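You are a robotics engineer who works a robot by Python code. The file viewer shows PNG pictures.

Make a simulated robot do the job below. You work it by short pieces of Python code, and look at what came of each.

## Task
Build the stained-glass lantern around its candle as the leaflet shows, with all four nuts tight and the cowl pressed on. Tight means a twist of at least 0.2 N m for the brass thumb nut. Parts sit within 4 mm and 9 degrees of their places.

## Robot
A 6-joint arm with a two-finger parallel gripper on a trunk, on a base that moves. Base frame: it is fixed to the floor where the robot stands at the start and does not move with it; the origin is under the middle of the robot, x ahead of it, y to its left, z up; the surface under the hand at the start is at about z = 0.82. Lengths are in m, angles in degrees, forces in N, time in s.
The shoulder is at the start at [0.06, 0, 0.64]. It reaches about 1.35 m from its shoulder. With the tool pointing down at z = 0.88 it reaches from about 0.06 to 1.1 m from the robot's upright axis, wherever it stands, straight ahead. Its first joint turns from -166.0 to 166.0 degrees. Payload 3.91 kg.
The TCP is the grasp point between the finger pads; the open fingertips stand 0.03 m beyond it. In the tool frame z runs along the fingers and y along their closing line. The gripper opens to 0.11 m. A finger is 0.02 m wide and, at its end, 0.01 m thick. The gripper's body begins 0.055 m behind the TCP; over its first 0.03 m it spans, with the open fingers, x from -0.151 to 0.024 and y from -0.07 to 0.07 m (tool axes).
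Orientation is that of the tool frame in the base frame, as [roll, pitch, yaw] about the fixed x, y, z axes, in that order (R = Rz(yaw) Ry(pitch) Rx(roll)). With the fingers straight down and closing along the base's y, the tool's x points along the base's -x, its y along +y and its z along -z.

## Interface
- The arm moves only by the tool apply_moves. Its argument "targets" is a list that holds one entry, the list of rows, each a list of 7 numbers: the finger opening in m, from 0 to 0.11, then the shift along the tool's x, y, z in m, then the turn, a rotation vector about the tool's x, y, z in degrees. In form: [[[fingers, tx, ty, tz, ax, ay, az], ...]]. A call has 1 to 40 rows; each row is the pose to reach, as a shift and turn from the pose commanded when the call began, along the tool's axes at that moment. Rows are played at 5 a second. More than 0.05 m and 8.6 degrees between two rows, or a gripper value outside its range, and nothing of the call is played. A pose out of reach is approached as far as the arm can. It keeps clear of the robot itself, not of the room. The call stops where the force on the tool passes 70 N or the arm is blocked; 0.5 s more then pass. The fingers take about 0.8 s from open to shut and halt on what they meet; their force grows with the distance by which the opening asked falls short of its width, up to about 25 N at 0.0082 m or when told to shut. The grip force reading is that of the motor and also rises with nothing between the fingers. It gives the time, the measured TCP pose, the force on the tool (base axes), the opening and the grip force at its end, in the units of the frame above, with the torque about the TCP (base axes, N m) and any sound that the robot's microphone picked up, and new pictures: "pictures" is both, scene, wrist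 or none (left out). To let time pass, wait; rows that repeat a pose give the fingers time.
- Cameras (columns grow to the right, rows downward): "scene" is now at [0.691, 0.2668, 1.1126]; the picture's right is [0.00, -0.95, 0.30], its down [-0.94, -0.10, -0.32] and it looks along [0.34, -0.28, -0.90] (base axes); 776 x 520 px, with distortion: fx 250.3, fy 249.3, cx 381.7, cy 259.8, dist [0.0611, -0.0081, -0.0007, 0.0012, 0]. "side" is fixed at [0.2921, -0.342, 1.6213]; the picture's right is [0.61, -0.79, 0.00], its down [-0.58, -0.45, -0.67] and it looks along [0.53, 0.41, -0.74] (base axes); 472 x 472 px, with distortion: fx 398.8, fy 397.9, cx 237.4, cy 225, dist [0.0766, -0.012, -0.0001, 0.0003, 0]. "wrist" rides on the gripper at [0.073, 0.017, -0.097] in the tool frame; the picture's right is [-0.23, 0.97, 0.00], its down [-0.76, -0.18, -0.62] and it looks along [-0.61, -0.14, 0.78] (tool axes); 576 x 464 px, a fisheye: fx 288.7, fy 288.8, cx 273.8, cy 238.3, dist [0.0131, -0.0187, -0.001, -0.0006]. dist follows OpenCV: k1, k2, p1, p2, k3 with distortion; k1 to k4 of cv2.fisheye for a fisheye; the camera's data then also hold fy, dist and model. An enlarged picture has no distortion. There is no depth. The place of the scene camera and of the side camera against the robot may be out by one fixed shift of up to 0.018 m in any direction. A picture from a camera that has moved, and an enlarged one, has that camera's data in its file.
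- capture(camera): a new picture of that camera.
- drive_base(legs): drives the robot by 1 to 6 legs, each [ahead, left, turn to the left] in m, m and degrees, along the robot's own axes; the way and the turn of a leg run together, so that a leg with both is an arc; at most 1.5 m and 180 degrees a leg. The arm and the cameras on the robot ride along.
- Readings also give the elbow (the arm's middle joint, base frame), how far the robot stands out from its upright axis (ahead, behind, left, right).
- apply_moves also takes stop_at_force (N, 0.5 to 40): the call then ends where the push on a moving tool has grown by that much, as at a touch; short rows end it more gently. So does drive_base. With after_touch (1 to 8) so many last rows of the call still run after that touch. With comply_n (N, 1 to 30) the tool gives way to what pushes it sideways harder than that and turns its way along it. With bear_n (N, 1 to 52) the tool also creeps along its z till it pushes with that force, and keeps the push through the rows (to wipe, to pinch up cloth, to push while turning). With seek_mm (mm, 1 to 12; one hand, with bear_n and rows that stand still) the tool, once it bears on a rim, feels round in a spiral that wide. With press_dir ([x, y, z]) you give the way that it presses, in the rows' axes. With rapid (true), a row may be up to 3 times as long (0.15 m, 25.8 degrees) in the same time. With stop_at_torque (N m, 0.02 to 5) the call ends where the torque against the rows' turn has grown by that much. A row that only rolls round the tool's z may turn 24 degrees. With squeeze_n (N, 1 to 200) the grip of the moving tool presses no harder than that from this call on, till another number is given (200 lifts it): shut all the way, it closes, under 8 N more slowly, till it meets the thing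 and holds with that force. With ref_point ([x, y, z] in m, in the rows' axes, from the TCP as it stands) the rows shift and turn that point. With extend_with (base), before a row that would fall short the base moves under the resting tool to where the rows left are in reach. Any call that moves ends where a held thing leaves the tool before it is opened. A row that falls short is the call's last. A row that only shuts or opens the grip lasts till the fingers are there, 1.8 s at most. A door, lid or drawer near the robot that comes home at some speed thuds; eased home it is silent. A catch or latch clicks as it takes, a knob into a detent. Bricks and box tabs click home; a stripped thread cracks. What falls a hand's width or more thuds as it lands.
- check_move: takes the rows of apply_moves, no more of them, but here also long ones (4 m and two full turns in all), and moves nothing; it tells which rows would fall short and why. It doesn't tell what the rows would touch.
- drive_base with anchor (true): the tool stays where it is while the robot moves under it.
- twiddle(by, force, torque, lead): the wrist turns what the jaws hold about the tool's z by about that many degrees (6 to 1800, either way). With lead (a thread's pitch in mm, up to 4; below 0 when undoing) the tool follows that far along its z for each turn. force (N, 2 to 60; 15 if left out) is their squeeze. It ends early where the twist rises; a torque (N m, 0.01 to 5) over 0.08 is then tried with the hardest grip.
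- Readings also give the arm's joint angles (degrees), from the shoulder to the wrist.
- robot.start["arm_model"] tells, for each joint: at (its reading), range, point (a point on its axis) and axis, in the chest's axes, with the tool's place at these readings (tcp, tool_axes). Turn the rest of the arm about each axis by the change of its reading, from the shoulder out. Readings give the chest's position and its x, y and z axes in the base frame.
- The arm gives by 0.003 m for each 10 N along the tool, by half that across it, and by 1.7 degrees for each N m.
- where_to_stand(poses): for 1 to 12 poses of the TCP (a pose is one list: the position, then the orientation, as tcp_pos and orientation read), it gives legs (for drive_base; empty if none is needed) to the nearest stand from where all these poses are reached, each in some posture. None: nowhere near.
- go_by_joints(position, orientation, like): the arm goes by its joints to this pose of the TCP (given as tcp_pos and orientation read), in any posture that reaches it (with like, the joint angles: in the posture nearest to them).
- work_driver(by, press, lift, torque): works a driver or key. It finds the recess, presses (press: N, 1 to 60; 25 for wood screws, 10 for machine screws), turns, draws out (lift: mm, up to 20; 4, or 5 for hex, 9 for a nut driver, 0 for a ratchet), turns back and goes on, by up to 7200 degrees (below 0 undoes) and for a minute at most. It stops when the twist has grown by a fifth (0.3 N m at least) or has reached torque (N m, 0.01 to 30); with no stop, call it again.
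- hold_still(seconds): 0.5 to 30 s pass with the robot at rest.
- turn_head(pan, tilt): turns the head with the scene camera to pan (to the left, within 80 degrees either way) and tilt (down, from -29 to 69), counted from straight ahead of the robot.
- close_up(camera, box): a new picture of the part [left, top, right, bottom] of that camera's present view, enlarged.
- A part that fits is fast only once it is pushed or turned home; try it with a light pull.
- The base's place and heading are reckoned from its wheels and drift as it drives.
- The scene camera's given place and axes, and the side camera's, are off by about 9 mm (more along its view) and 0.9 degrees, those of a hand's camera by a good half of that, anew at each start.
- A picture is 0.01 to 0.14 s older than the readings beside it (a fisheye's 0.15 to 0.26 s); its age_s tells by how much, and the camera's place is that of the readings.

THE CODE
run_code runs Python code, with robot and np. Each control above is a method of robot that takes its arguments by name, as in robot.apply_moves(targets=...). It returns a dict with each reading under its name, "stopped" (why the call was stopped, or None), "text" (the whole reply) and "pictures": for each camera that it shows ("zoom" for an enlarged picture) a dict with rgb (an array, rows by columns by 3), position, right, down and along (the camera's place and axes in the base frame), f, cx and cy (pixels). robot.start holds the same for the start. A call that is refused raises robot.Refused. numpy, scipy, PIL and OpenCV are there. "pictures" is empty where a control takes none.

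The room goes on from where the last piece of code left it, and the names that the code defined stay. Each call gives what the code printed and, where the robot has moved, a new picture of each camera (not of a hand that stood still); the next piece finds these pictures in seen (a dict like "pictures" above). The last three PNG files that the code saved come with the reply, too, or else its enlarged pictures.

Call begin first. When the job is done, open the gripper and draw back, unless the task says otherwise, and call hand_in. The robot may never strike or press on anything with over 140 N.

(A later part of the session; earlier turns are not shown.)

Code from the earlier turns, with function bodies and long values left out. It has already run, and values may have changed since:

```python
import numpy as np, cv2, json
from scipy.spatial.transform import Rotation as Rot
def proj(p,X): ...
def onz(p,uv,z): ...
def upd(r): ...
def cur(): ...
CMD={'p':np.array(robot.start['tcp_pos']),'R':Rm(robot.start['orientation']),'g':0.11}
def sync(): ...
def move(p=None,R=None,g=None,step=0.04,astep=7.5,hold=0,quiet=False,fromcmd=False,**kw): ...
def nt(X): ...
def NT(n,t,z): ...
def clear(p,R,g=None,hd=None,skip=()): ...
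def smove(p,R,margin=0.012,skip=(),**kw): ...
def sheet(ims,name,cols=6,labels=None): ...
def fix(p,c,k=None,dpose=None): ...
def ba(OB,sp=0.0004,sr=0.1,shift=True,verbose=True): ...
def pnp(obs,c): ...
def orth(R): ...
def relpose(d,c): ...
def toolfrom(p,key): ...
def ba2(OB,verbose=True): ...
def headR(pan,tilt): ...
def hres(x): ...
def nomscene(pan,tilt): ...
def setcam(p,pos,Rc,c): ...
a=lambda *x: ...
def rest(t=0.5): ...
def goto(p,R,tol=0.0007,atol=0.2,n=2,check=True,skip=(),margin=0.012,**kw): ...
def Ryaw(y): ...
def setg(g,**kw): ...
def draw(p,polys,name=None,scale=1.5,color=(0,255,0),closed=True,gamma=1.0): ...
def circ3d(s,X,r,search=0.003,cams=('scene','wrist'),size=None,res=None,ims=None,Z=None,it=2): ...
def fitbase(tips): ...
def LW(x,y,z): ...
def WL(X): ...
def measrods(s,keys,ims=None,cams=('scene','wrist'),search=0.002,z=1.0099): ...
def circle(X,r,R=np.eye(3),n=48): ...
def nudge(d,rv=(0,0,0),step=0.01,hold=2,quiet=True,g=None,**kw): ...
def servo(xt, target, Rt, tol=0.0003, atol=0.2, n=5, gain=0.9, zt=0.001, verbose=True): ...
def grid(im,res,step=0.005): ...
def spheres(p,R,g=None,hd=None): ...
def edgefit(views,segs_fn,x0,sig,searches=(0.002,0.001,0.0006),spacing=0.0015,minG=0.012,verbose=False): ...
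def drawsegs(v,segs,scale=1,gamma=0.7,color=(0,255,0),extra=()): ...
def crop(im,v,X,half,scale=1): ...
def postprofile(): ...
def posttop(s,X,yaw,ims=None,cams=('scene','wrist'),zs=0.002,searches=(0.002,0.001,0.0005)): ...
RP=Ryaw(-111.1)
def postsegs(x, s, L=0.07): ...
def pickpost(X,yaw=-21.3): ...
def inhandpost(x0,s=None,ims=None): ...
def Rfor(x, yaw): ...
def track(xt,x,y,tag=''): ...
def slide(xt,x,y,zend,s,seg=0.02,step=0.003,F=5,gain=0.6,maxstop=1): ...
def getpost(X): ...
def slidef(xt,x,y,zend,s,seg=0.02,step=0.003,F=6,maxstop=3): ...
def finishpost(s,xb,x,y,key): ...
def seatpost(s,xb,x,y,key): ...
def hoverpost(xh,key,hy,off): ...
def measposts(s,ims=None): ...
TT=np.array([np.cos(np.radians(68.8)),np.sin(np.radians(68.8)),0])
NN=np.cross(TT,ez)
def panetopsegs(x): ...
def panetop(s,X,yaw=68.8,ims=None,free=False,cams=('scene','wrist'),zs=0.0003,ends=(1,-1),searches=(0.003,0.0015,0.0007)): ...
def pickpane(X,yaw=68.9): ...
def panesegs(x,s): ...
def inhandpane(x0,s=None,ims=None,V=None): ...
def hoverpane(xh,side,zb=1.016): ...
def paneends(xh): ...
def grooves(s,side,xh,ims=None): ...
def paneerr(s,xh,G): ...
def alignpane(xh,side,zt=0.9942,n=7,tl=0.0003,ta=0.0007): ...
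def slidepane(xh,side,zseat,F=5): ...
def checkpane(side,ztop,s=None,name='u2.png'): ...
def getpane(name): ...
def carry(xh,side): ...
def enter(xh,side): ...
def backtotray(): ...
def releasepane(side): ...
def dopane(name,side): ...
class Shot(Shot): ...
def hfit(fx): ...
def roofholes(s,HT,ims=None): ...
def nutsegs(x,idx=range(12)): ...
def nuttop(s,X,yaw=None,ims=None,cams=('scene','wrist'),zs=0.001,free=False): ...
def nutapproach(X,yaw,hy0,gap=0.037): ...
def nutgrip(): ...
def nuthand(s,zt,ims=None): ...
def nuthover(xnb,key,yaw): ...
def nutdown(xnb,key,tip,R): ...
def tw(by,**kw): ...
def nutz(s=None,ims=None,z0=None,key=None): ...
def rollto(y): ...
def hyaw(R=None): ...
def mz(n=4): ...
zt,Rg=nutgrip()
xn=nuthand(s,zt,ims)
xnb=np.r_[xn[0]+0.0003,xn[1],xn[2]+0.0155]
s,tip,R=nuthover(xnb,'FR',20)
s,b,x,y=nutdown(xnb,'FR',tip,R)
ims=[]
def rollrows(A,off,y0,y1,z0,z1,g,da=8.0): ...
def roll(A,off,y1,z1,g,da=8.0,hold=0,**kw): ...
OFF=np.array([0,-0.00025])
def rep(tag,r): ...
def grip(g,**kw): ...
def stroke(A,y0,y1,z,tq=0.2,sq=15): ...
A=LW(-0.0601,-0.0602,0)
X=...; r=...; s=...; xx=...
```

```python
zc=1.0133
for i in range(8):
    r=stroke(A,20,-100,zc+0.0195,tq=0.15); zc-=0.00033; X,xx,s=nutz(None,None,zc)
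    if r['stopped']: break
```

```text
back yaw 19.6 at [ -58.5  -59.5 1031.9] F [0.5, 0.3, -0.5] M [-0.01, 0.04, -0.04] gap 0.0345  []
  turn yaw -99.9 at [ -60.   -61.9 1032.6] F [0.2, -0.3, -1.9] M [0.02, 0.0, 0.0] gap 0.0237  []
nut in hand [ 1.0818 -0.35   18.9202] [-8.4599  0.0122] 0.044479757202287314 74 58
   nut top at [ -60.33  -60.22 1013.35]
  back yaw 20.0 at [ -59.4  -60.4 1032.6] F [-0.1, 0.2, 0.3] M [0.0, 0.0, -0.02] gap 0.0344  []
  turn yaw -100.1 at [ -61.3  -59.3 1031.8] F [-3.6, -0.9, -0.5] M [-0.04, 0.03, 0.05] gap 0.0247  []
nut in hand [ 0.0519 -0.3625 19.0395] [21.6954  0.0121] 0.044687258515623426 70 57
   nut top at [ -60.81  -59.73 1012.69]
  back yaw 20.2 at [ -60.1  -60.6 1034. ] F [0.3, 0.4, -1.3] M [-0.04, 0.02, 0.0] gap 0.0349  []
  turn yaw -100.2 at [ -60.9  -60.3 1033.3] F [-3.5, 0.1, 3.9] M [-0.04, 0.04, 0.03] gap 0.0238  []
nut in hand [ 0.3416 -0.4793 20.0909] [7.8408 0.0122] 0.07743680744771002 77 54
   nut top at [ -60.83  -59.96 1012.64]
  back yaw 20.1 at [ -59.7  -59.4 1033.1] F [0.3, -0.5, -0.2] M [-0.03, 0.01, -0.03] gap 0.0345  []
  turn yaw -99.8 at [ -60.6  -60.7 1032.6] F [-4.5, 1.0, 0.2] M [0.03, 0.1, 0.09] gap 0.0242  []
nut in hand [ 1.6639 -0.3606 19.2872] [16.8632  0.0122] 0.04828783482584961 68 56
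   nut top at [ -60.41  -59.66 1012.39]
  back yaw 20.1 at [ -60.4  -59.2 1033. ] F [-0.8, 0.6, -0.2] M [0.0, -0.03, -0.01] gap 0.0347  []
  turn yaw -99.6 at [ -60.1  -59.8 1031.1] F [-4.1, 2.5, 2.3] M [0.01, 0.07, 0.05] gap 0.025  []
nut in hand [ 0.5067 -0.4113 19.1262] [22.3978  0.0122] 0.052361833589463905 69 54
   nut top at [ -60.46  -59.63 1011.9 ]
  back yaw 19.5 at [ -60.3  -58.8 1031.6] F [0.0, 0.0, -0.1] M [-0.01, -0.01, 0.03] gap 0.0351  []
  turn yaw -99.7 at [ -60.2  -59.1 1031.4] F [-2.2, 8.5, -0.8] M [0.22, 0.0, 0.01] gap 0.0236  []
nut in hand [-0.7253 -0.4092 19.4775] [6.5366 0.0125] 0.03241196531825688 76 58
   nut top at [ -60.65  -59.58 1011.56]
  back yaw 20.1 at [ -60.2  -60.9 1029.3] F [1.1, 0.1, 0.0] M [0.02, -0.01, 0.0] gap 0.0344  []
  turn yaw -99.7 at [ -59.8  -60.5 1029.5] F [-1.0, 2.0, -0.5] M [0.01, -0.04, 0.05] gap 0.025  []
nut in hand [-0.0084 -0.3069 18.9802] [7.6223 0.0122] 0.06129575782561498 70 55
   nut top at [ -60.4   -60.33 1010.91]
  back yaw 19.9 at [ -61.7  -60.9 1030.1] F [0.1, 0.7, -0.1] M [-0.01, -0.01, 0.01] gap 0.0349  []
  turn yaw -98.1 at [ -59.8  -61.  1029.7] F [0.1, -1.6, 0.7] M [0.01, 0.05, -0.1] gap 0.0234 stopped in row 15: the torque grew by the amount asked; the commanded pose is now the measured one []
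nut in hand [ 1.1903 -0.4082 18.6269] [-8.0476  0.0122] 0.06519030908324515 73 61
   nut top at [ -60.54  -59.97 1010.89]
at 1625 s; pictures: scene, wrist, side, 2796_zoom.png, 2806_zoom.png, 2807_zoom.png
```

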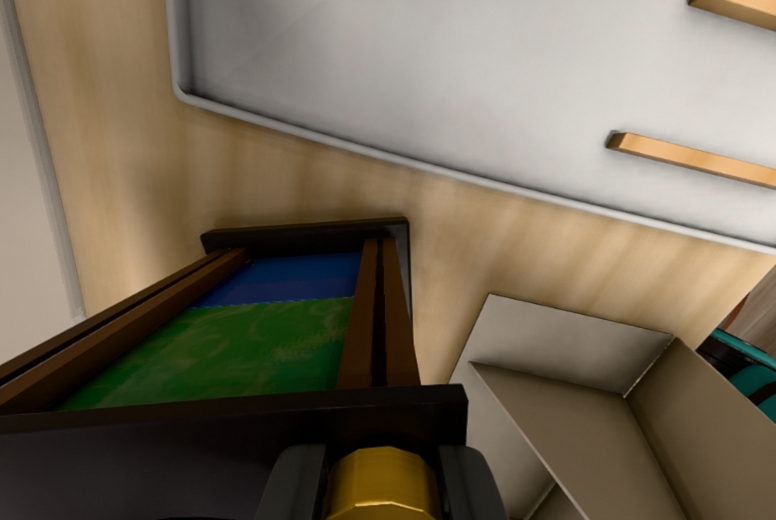

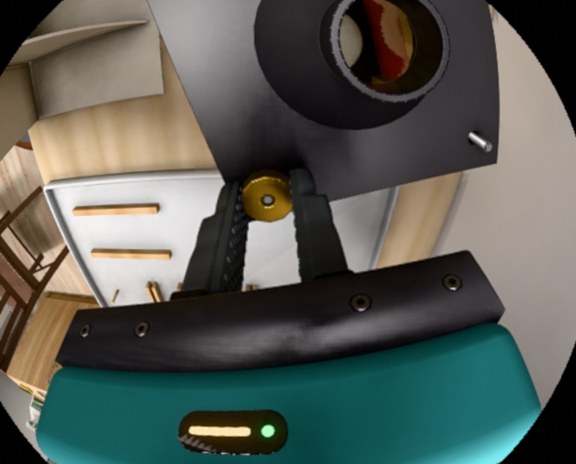

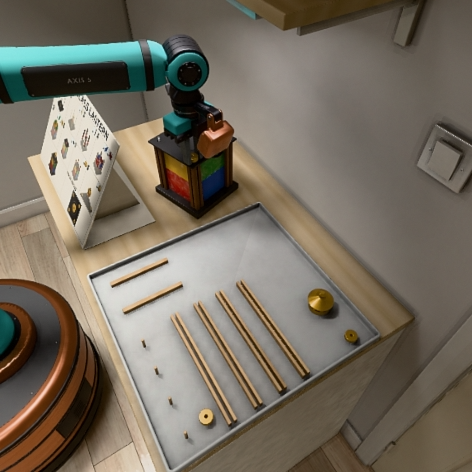

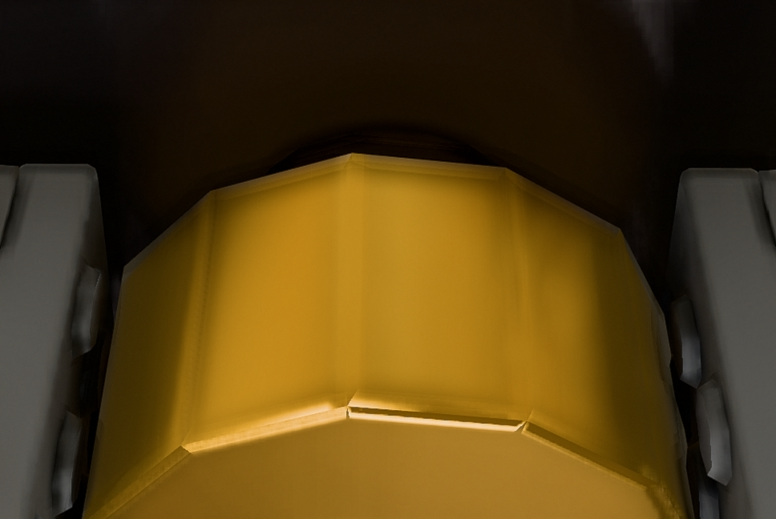

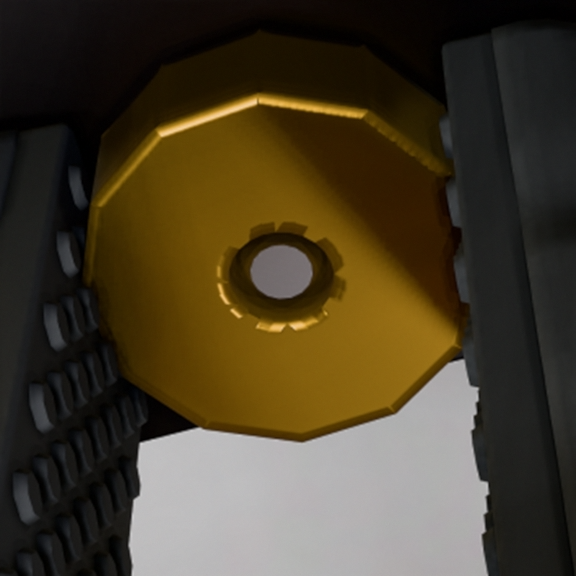

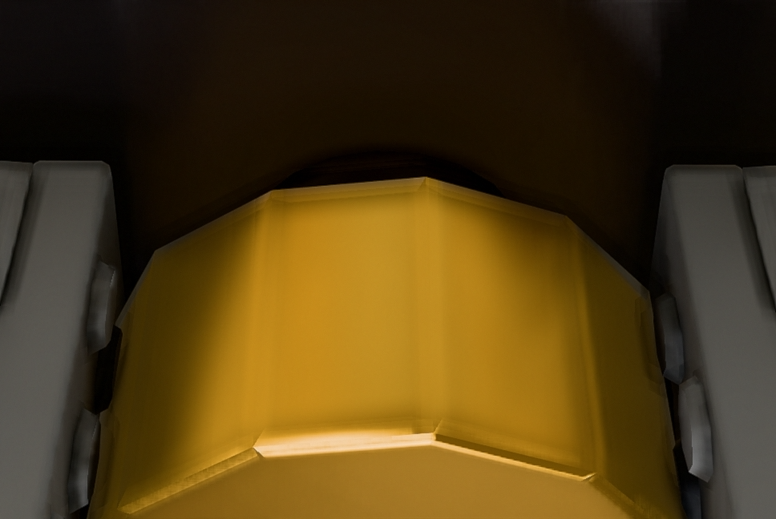

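```python
def tighten(A,y0,y1,z=1.0300,tq=0.35):
    H=[]
    for j in range(4):
        if CMD['g']<0.03: grip(0.035)
        r=roll(A,OFF,y0,z,0.035,hold=2)
        for k in range(3):
            p,R=cur(); d=np.r_[A[:2],z]-(p+R@np.r_[OFF,0])
            if np.abs(d).max()<0.0006: break
            r=nudge(d*0.7)
        r=grip(0.0,squeeze_n=200); assert 0.021<r['finger_gap']<0.027,r['text']
        Xa,xa,s=nutz(None,None,1.0105); ya=hyaw(); h=[]
        while hyaw()-3>y1:
            r=upd(robot.apply_moves(targets=[[[0,0,0,0,0,0,1.5],[0,0,0,0,0,0,3.0]]])); h.append(r['moment'][2])
            assert not r['stopped'] and np.linalg.norm(r['wrist_force'])<14,r['text']
            if len(h)>=4 and np.mean(h[-3:])>=tq: break
        H+=h; print('  torques',h,'F',r['wrist_force'])
        Xb,xb_,s=nutz(None,None,1.0105); print('  hand turned %.1f, slip %.1f'%(ya-hyaw(),(xa[3]-xb_[3]+15)%30-15))
        if len(h)>=4 and np.mean(h[-3:])>=tq: break
    rest(1.0); grip(0.039); sync(); return H
H=tighten(LW(-0.0604,-0.060,0),20,-100)
```

```text
nut in hand [ 0.2894 -0.3231 19.3725] [-9.0065  0.0126] 0.05817140225482406 78 55
   nut top at [ -60.44  -60.18 1010.97]
  torques [0.16, 0.13, 0.17, 0.18, 0.14, 0.16, 0.16, 0.11, 0.11, 0.12, 0.06, 0.03, -0.02, 0.03, -0.08, 0.11, 0.13, 0.16, 0.17, 0.16, 0.19, 0.18, 0.19, 0.21, 0.2, 0.21, 0.25, 0.25, 0.2, 0.23, 0.19, 0.22, 0.25, 0.09, 0.2, 0.21, 0.23, 0.23, 0.25, 0.28] F [0.7, -0.8, 0.1]
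nut in hand [ 0.0656 -0.3055 19.2976] [20.6357  0.0121] 0.03727677725856372 71 54
   nut top at [ -60.43  -60.09 1010.5 ]
  hand turned 119.5, slip 0.4
nut in hand [ 0.6081 -0.3112 18.6344] [-8.8084  0.0126] 0.07696190221223885 78 56
   nut top at [ -60.3   -60.51 1010.79]
  torques [0.21, 0.14, 0.1, 0.12, 0.08, 0.04, -0.05, -0.07, 0.03, 0.2, 0.25, 0.27, 0.32, 0.31, 0.09, 0.31, 0.26, 0.24, 0.29, 0.28, 0.25, 0.33, 0.34, 0.3, 0.3, 0.3, 0.24, 0.23, 0.23, 0.24, 0.2, 0.14, 0.11, 0.06, 0.07, 0.04, 0.02, -0.03, -0.1, 0.2] F [0.8, -0.7, -0.5]
nut in hand [ 0.7998 -0.3763 19.7269] [7.4861 0.0122] 0.06833770816329186 77 55
   nut top at [ -60.51  -60.17 1011.08]
  hand turned 119.7, slip 13.7
nut in hand [ 0.1638 -0.3319 18.4236] [8.0294 0.0126] 0.06805903810520704 78 52
   nut top at [ -60.93  -60.39 1010.75]
  torques [0.21, 0.23, 0.12, 0.12, 0.09, 0.04, -0.01, -0.03, -0.11, 0.13, 0.27, 0.33, 0.24, 0.26, 0.31, 0.24, 0.22, 0.23, 0.16, 0.19, 0.17, 0.07, 0.08, 0.05, 0.02, 0.0, -0.1, 0.03, 0.24, 0.38, 0.35, 0.31, 0.32, 0.27, 0.24, 0.16, 0.16, 0.15, 0.05, 0.04] F [0.7, 0.1, 1.4]
nut in hand [ 0.611  -0.3803 18.7832] [-8.1163  0.0122] 0.07141783240724939 78 57
   nut top at [ -60.8   -59.92 1010.68]
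  hand turned 119.9, slip -13.9
nut in hand [ 0.1371 -0.353  19.9614] [-7.6511  0.0126] 0.0744229923222646 73 52
   nut top at [ -60.34  -60.31 1010.48]
  torques [0.39, 0.31, 0.32, 0.26, 0.22, 0.18, 0.16, 0.1, 0.07, 0.07, -0.01, -0.04, -0.1, 0.06, 0.25, 0.4, 0.28, 0.26, 0.23, 0.24, 0.21, 0.13, 0.13, 0.11, 0.05, 0.01, -0.04, -0.1, 0.06, 0.26, 0.43, 0.31, 0.28, 0.29, 0.21, 0.18, 0.17, 0.13, 0.1, 0.09] F [5.2, 0.0, 1.8]
nut in hand [-0.3499 -0.3095 20.2518] [-8.2928  0.0125] 0.0461724089279081 78 67
   nut top at [ -60.55  -59.35 1010.93]
  hand turned 120.0, slip 0.6
at 1797 s; pictures: scene, wrist, side, 2985_zoom.png, 3029_zoom.png, 3030_zoom.png
```

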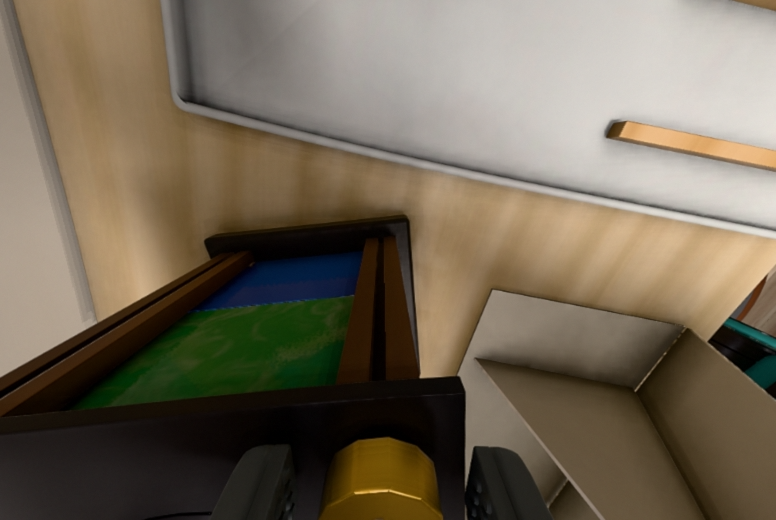

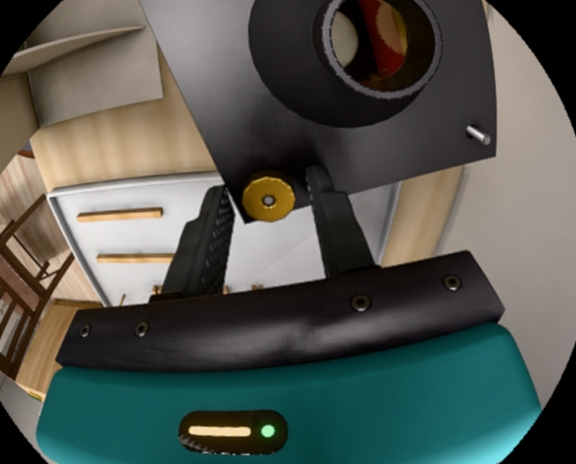

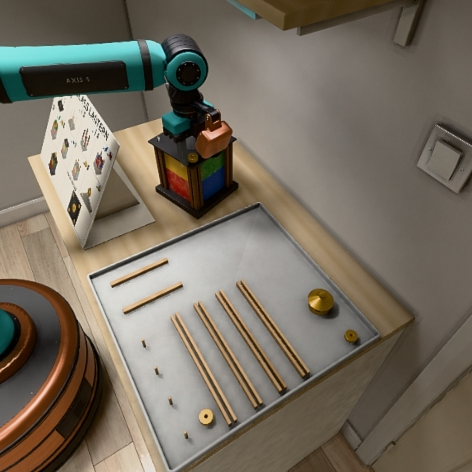

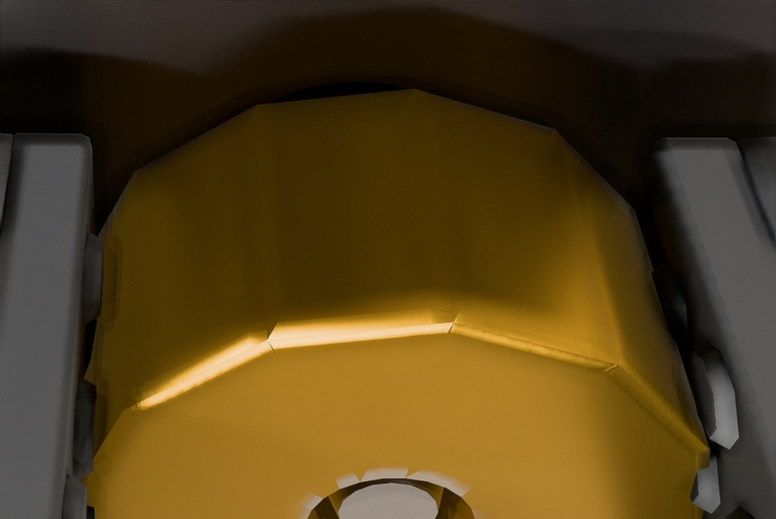

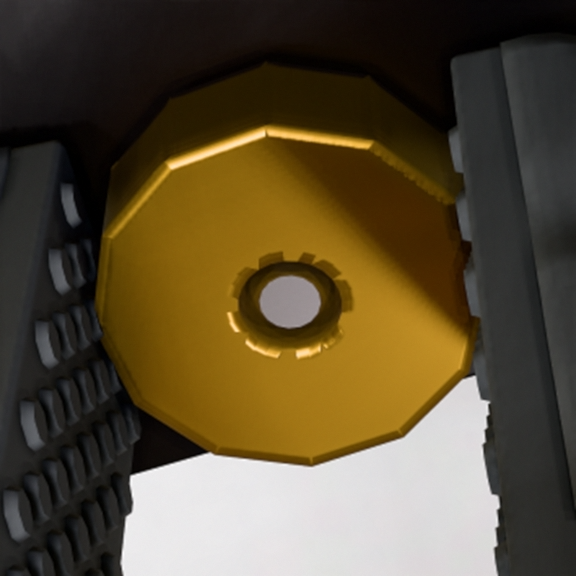

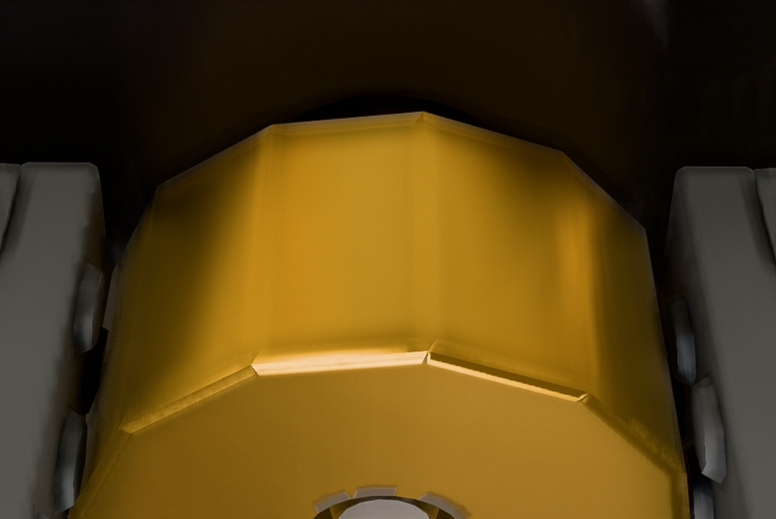

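```python
def leave():
    nudge([0,0,0.03],step=0.006,stop_at_force=4)
    p,R=cur(); move([p[0],p[1],1.10],R,step=0.02,quiet=True)
    smove(NT(0.68,0.36,1.105),RP,quiet=True)
leave()
smove(NT(0.55,0.12,1.03),RP,g=0.037,quiet=True)
goto(NT(0.47,0.03,0.96),RP,n=1)
s=Shot(); print(proj(s.s,NT(0.46,0,0.84)),proj(s.w,NT(0.46,0,0.84)))
```

```text
t 1806.2 p [0.4474, -0.1476, 0.9595] o [-179.9, -0.1, 69.0] F [-0.1, 0.5, -0.2] M [0.02, 0.0, 0.02] gap 0.0368 gf 0.2   {'mean force': [0.17, -0.07, -0.5]}
[403.649  239.4511] [265.5822 173.4971]
at 1807 s; pictures: scene, wrist, side
```

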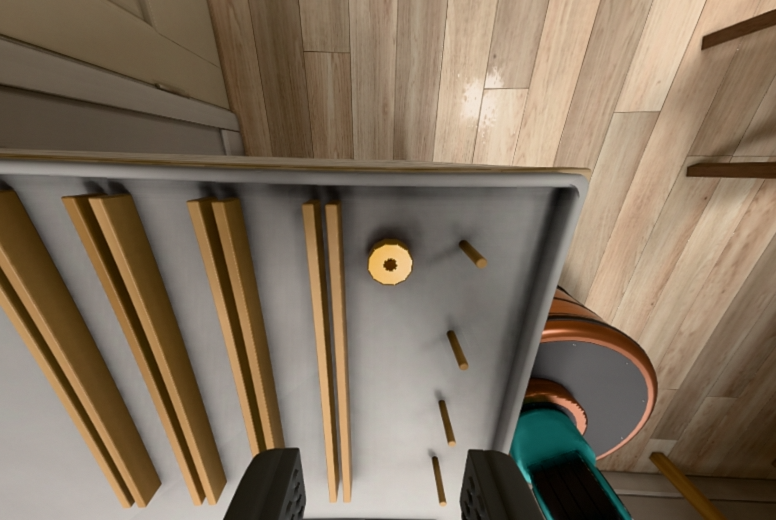

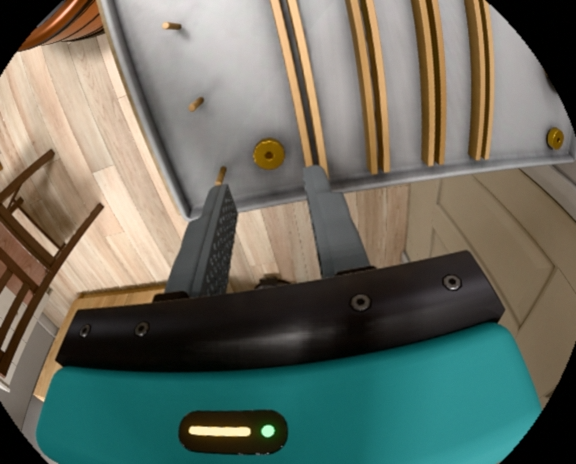

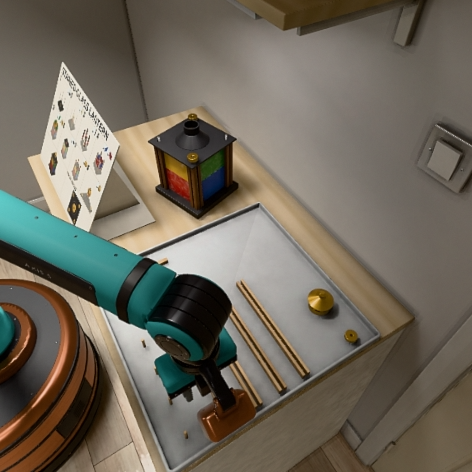

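```python
X0=onz(s.s,(390,264),0.8402); print(X0,nt(X0), onz(s.w,(268,155),0.8402))
ims=[]; x,e,n=nuttop(s,X0,None,ims); print(x,e,n); sheet(ims,'s2.png')
for nm,uv,z in(('rack',(343,262),0.845),('peg',(465,245),0.826),('wall',(390,186),0.83)): d=onz(s.s,uv,z)-x[:3]; print(nm,d@NN,d@TT)
R=Ryaw(-21); print(clear([x[0],x[1],0.8595],R,0.037,skip=('table','tpanes')))
goto([x[0],x[1],0.94],R,n=1)
```

```text
[ 0.4381 -0.1615  0.8402] [0.4667 0.0144 0.8402] [ 0.4376 -0.1595  0.8402]
[ 0.4381 -0.1608  0.8407  7.4356  0.0123] 0.09087962139641402 138
rack 0.02548966103042955 -0.0033372557592184957
peg -0.044492904962844325 -0.0075815853577364005
wall 0.0011499495728951048 -0.04120291615994423
[(0.021, 'fing', 'tposts'), (0.045, 'body', 'tposts'), (0.078, 'wcam', 'tposts')]
t 1810.4 p [0.438, -0.1597, 0.9409] o [-179.8, 0.0, 159.0] F [-0.3, -0.3, -0.8] M [-0.04, -0.03, 0.0] gap 0.0368 gf 0.0   {'mean force': [0.02, -0.19, 0.14]}
at 1810 s; pictures: scene, wrist, side, s2.png
```

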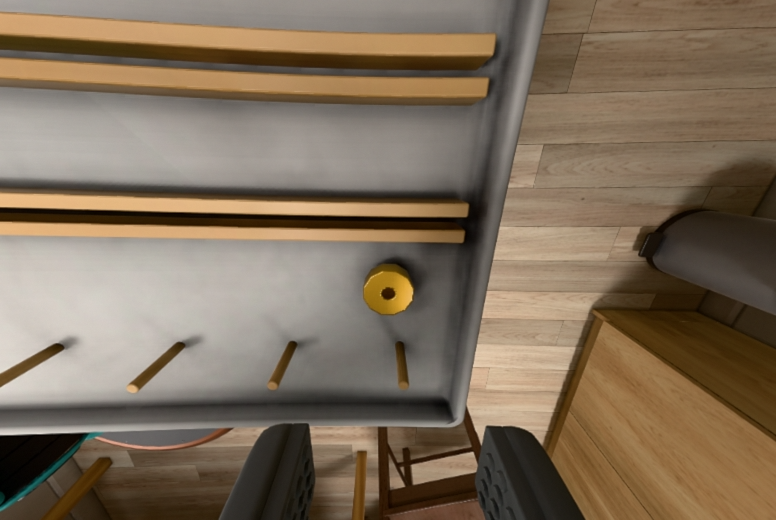

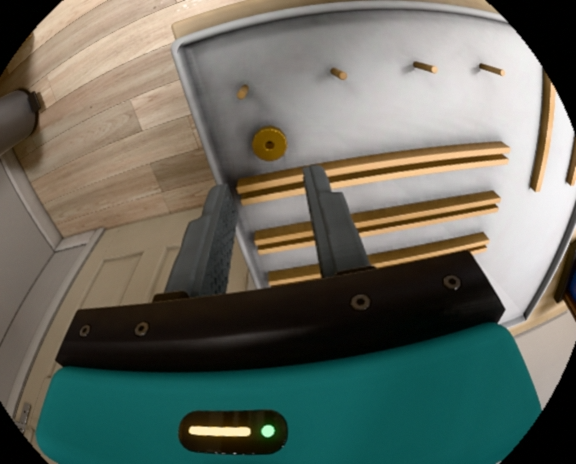

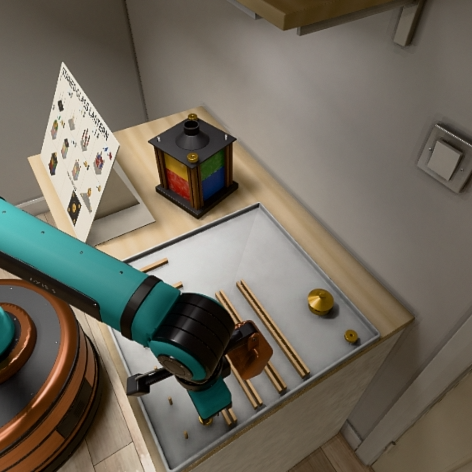

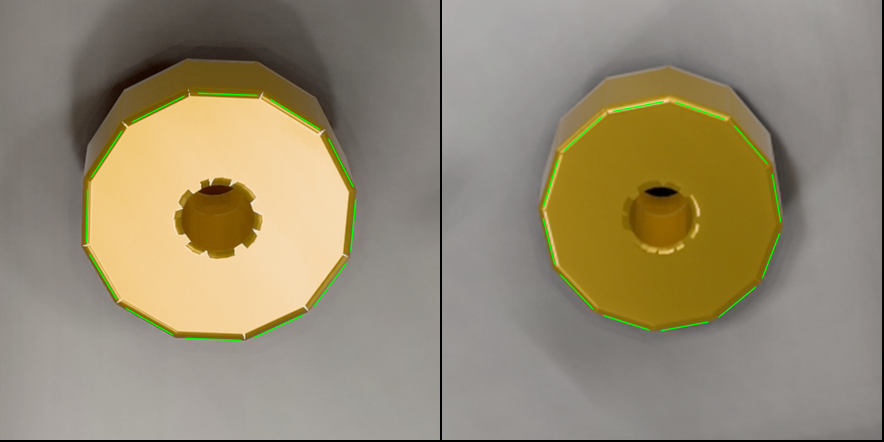

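```python
s=Shot(); x,e,n=nuttop(s,np.r_[x[:2],0.8402],x[3]); print(x,e,n)
d=onz(s.s,(478,293),0.84)-x[:3]; print('rim',d@NN,d@TT)
s,Xn=nutapproach(x[:3],x[3],-21.0,gap=0.035); print(Xn,hyaw())
```

```text
[ 0.4381 -0.1607  0.8405  7.3814  0.0123] 0.09714827353710387 139
rim 0.0010017163672659413 -0.04421234797304059
t 1812.5 p [0.4385, -0.1605, 0.8949] o [180.0, 0.3, 157.4] F [-0.1, -0.9, 0.4] M [0.05, 0.01, -0.02] gap 0.0348 gf 0.1   {'mean force': [-0.27, -0.35, 0.15]}
check [ 0.4382 -0.1612  0.8402  7.2329  0.0123] 0.12525360816154196 72
  servo [ 0.27  1.25 -2.39] [-0.17 -0.31 -0.03]
  servo [ 0.19  1.45 -0.64] [-0.19 -0.3  -0.04]
  servo [ 0.63  0.26 -0.16] [ 0.    0.15 -0.04]
  servo [ 0.58 -0.26  0.68] [-0.05  0.16 -0.05]
  servo [-0.71  0.57  0.15] [-0.02  0.16 -0.01]
  servo [-0.67  0.37 -0.15] [-0.02  0.16 -0.01]
[ 0.4381 -0.161   0.8403] -22.6
at 1822 s; pictures: scene, wrist, side, s.png
```

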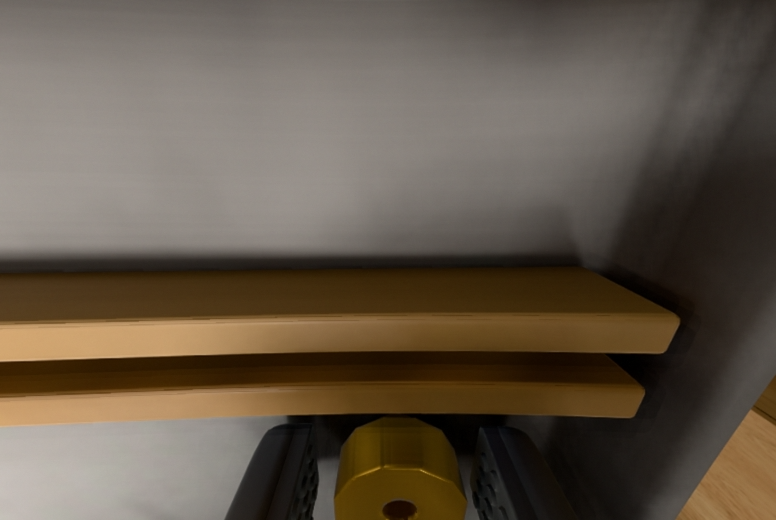

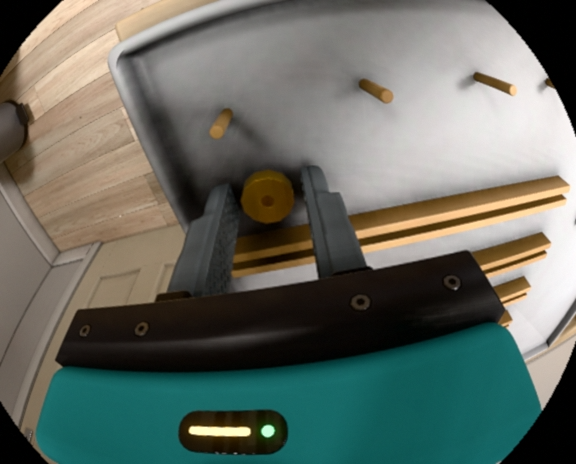

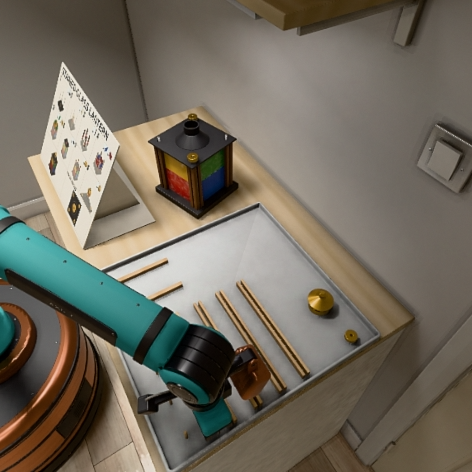

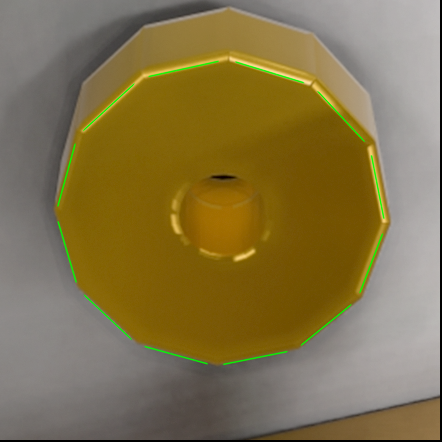

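```python
zt,Rg=nutgrip(); s=Shot(); ims=[]; xn=nuthand(s,zt,ims); sheet(ims,'s2.png')
xnb=np.r_[xn[0]+0.0003,xn[1],xn[2]+0.0155]; print(xnb)
s,tip,R=nuthover(xnb,'FL',20); print(WL(tip)*1000)
```

```text
t 1823.4 p [0.4382, -0.1607, 0.8608] o [179.8, 0.1, 157.4] F [0.0, 0.3, 0.0] M [-0.01, 0.01, -0.05] gap 0.0235 gf 25.3   {'mean force': [-0.02, 0.09, -0.02]}
nut in hand [ 0.3737 -0.3757 19.9347] [-5.9175  0.0124] 0.03004687550617067 76 64
[ 0.0007 -0.0004  0.0354]
t 1836.2 p [0.8317, 0.3224, 1.0685] o [179.9, 0.3, -160.0] F [0.7, -0.4, 0.3] M [-0.02, 0.0, -0.04] gap 0.0235 gf 25.2   {'mean force': [0.15, -0.45, -0.59]}
FL off mm [-0.42 -0.23  0.46] e 0.21 r 1.95
[ -60.4218   59.7677 1010.3644]
at 1837 s; pictures: scene, wrist, side, s2.png, s.png
```

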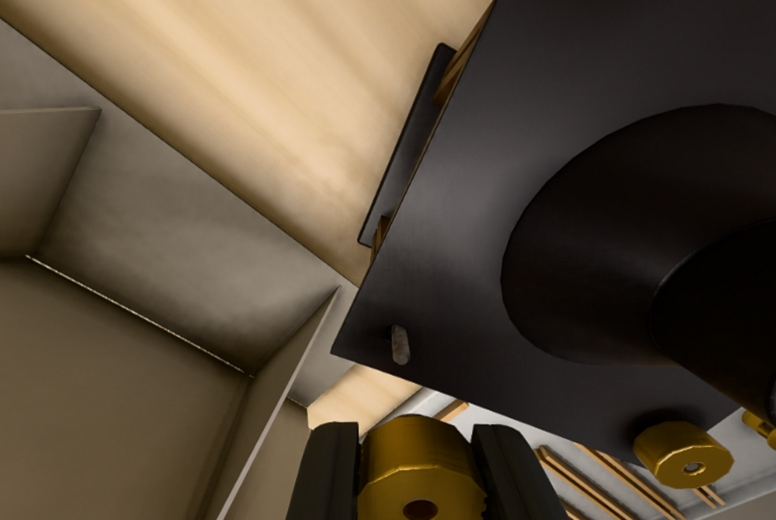

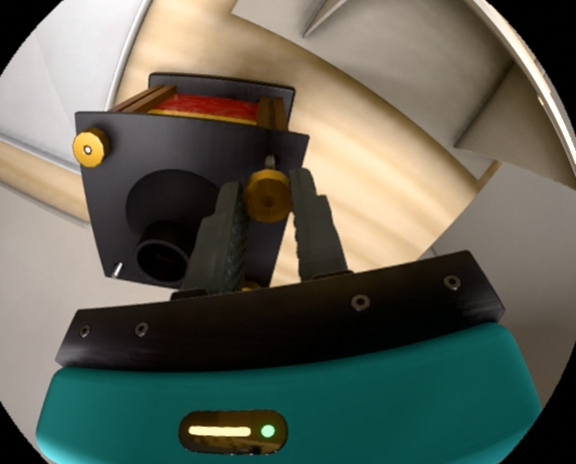

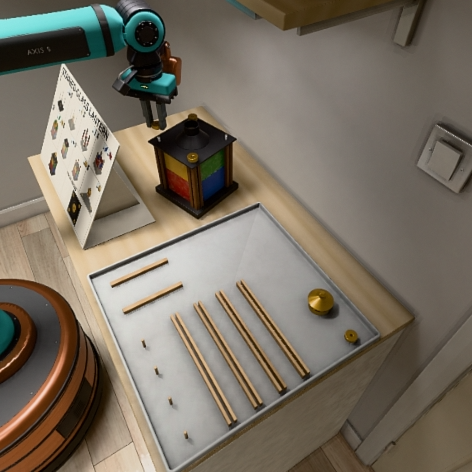

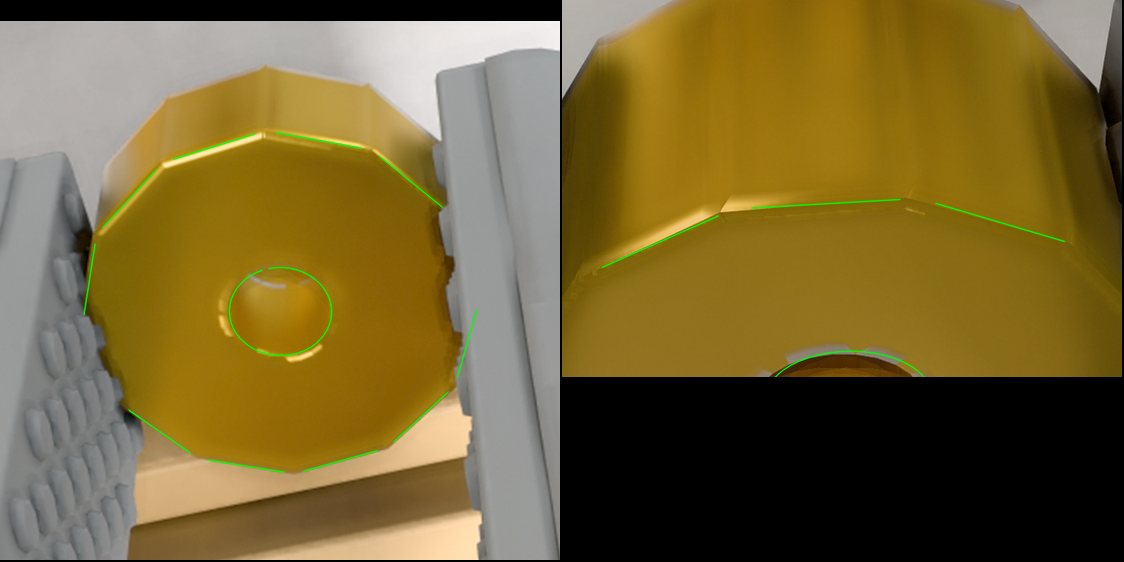

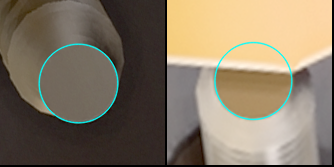

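```python
s,b,x,y=nutdown(xnb,'FL',tip,R); print(b); ims=[]; X,xx,s=nutz(None,ims,s.world([0,0,xn[2]])[2]); sheet(ims,'s.png')
```

```text
servo [ 0.01 -0.49 -0.62] [-0.14  0.28  0.06]
  servo [ 0.08  0.39 -0.24] [-0.02 -0.23  0.09]
t 1846.3 p [0.833, 0.3239, 1.0346] o [180.0, -0.2, -160.1] F [0.9, -1.2, 0.9] M [-0.06, 0.0, -0.02] gap 0.0235 gf 25.2 STOP: stopped in row 25: the force on the tool changed by as much as was asked; the commanded pose now lies on the row's line, as far along as the tool got {}
 part at (-0.12, -0.20) z 0.9992 o [ 179.99   -0.18 -160.12] F [1.49, -1.4, 1.11] M [-0.04, 0.0, 0.01]
[-0.0603  0.0597  0.9992]
nut in hand [ 0.6741 -0.3897 19.9947] [-4.7367  0.0125] 0.07058246835429585 75 51
   nut top at [ -60.28   59.69 1014.64]
at 1847 s; pictures: scene, wrist, side, s.png
```

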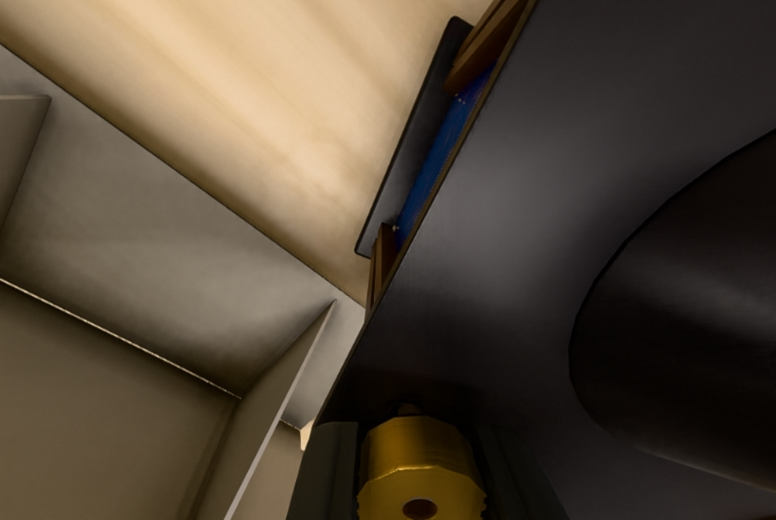

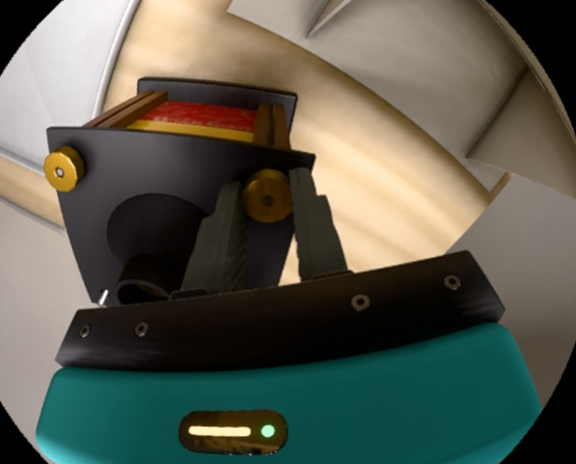

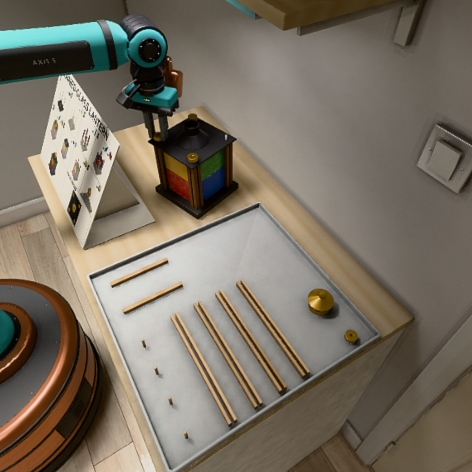

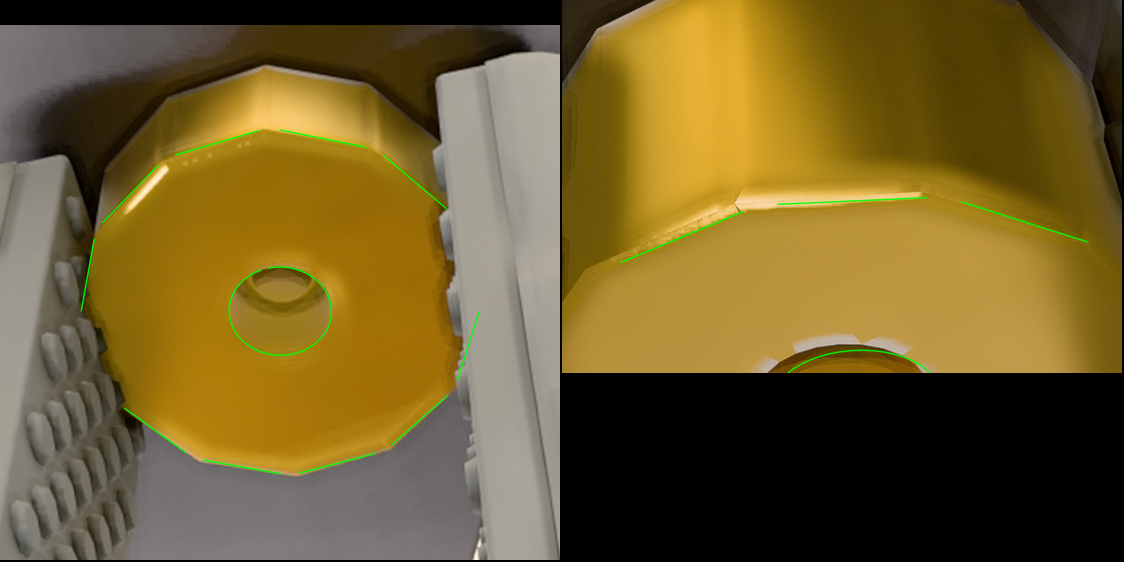

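```python
def rundown(A,xx,y0,y1,nmax,first=True,zc=1.0145):
    if first:
        r=roll(A,xx[:2],y1,cur()[0][2]-0.0007,0.0,stop_at_torque=0.2); rep('first',r)
        X,xx,s=nutz(None,None,zc)
    for i in range(nmax):
        r=stroke(A,y0,y1,zc+0.0193,tq=0.15); zc-=(y0-y1)/360*0.001; X,xx,s=nutz(None,None,zc)
        zc=0.6*zc+0.4*X[2]
        if r['stopped']: break
    return zc,r
A=LW(-0.0603,0.0598,0)
zc,r=rundown(A,xx,20,-115,5)
```

```text
first yaw -114.9 at [ -60.    59.7 1034.3] F [0.5, 3.5, 0.5] M [0.01, 0.03, 0.02] gap 0.0235  []
nut in hand [ 0.2776 -0.4115 19.9007] [-6.134   0.0122] 0.05408760596789874 75 55
   nut top at [ -60.47   60.22 1014.46]
  back yaw 19.9 at [ -60.3   60.4 1033.6] F [0.3, 0.1, -0.1] M [0.02, 0.02, 0.02] gap 0.0352  []
  turn yaw -115.0 at [ -60.5   60.5 1032.7] F [3.4, 0.5, 0.7] M [0.01, -0.09, 0.01] gap 0.0236  []
nut in hand [-0.8218 -0.3533 18.5312] [7.6708 0.0122] 0.06324364830401759 75 51
   nut top at [ -60.72   59.97 1014.1 ]
  back yaw 20.0 at [ -61.    59.2 1033.5] F [-0.4, -0.8, -0.1] M [0.02, 0.01, 0.02] gap 0.0346  []
  turn yaw -115.0 at [ -59.9   61.5 1033. ] F [1.7, 7.0, 0.4] M [0.08, -0.07, 0.02] gap 0.0234  []
nut in hand [-0.8171 -0.7273 19.4116] [-8.0099  0.0122] 0.07907626577357281 77 40
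   nut top at [ -60.66   60.94 1013.59]
  back yaw 20.4 at [ -60.9   59.8 1033.8] F [0.3, 0.7, 0.0] M [0.0, 0.06, 0.02] gap 0.0346  []
  turn yaw -115.1 at [ -59.7   61.5 1032.2] F [0.2, 3.6, 3.9] M [0.07, -0.02, 0.05] gap 0.0234  []
nut in hand [-1.1875 -0.6219 19.5437] [7.6575 0.0122] 0.0676367682010071 72 41
   nut top at [ -60.68   60.43 1013.01]
  back yaw 20.1 at [ -60.1   60.1 1032.6] F [0.2, -0.4, 0.4] M [-0.01, 0.01, -0.05] gap 0.0343  []
  turn yaw -114.7 at [ -59.    61.3 1031.7] F [1.7, 7.3, 0.3] M [0.18, -0.09, 0.02] gap 0.0239  []
nut in hand [-0.1505 -0.3771 18.915 ] [21.4239  0.0122] 0.04011187861392185 67 51
   nut top at [ -60.1    60.48 1012.89]
  back yaw 20.0 at [ -60.4   59.8 1032.5] F [-0.8, 0.3, -0.3] M [-0.02, 0.0, 0.02] gap 0.0343  []
  turn yaw -114.7 at [ -59.8   59.8 1032.4] F [-2.8, 11.5, -0.8] M [0.26, -0.02, 0.01] gap 0.0233  []
nut in hand [-0.0772 -0.4955 18.8454] [6.105  0.0122] 0.046915396295178824 70 47
   nut top at [ -60.52   60.13 1012.93]
at 1912 s; pictures: scene, wrist, side, 3175_zoom.png, 3183_zoom.png, 3184_zoom.png
```

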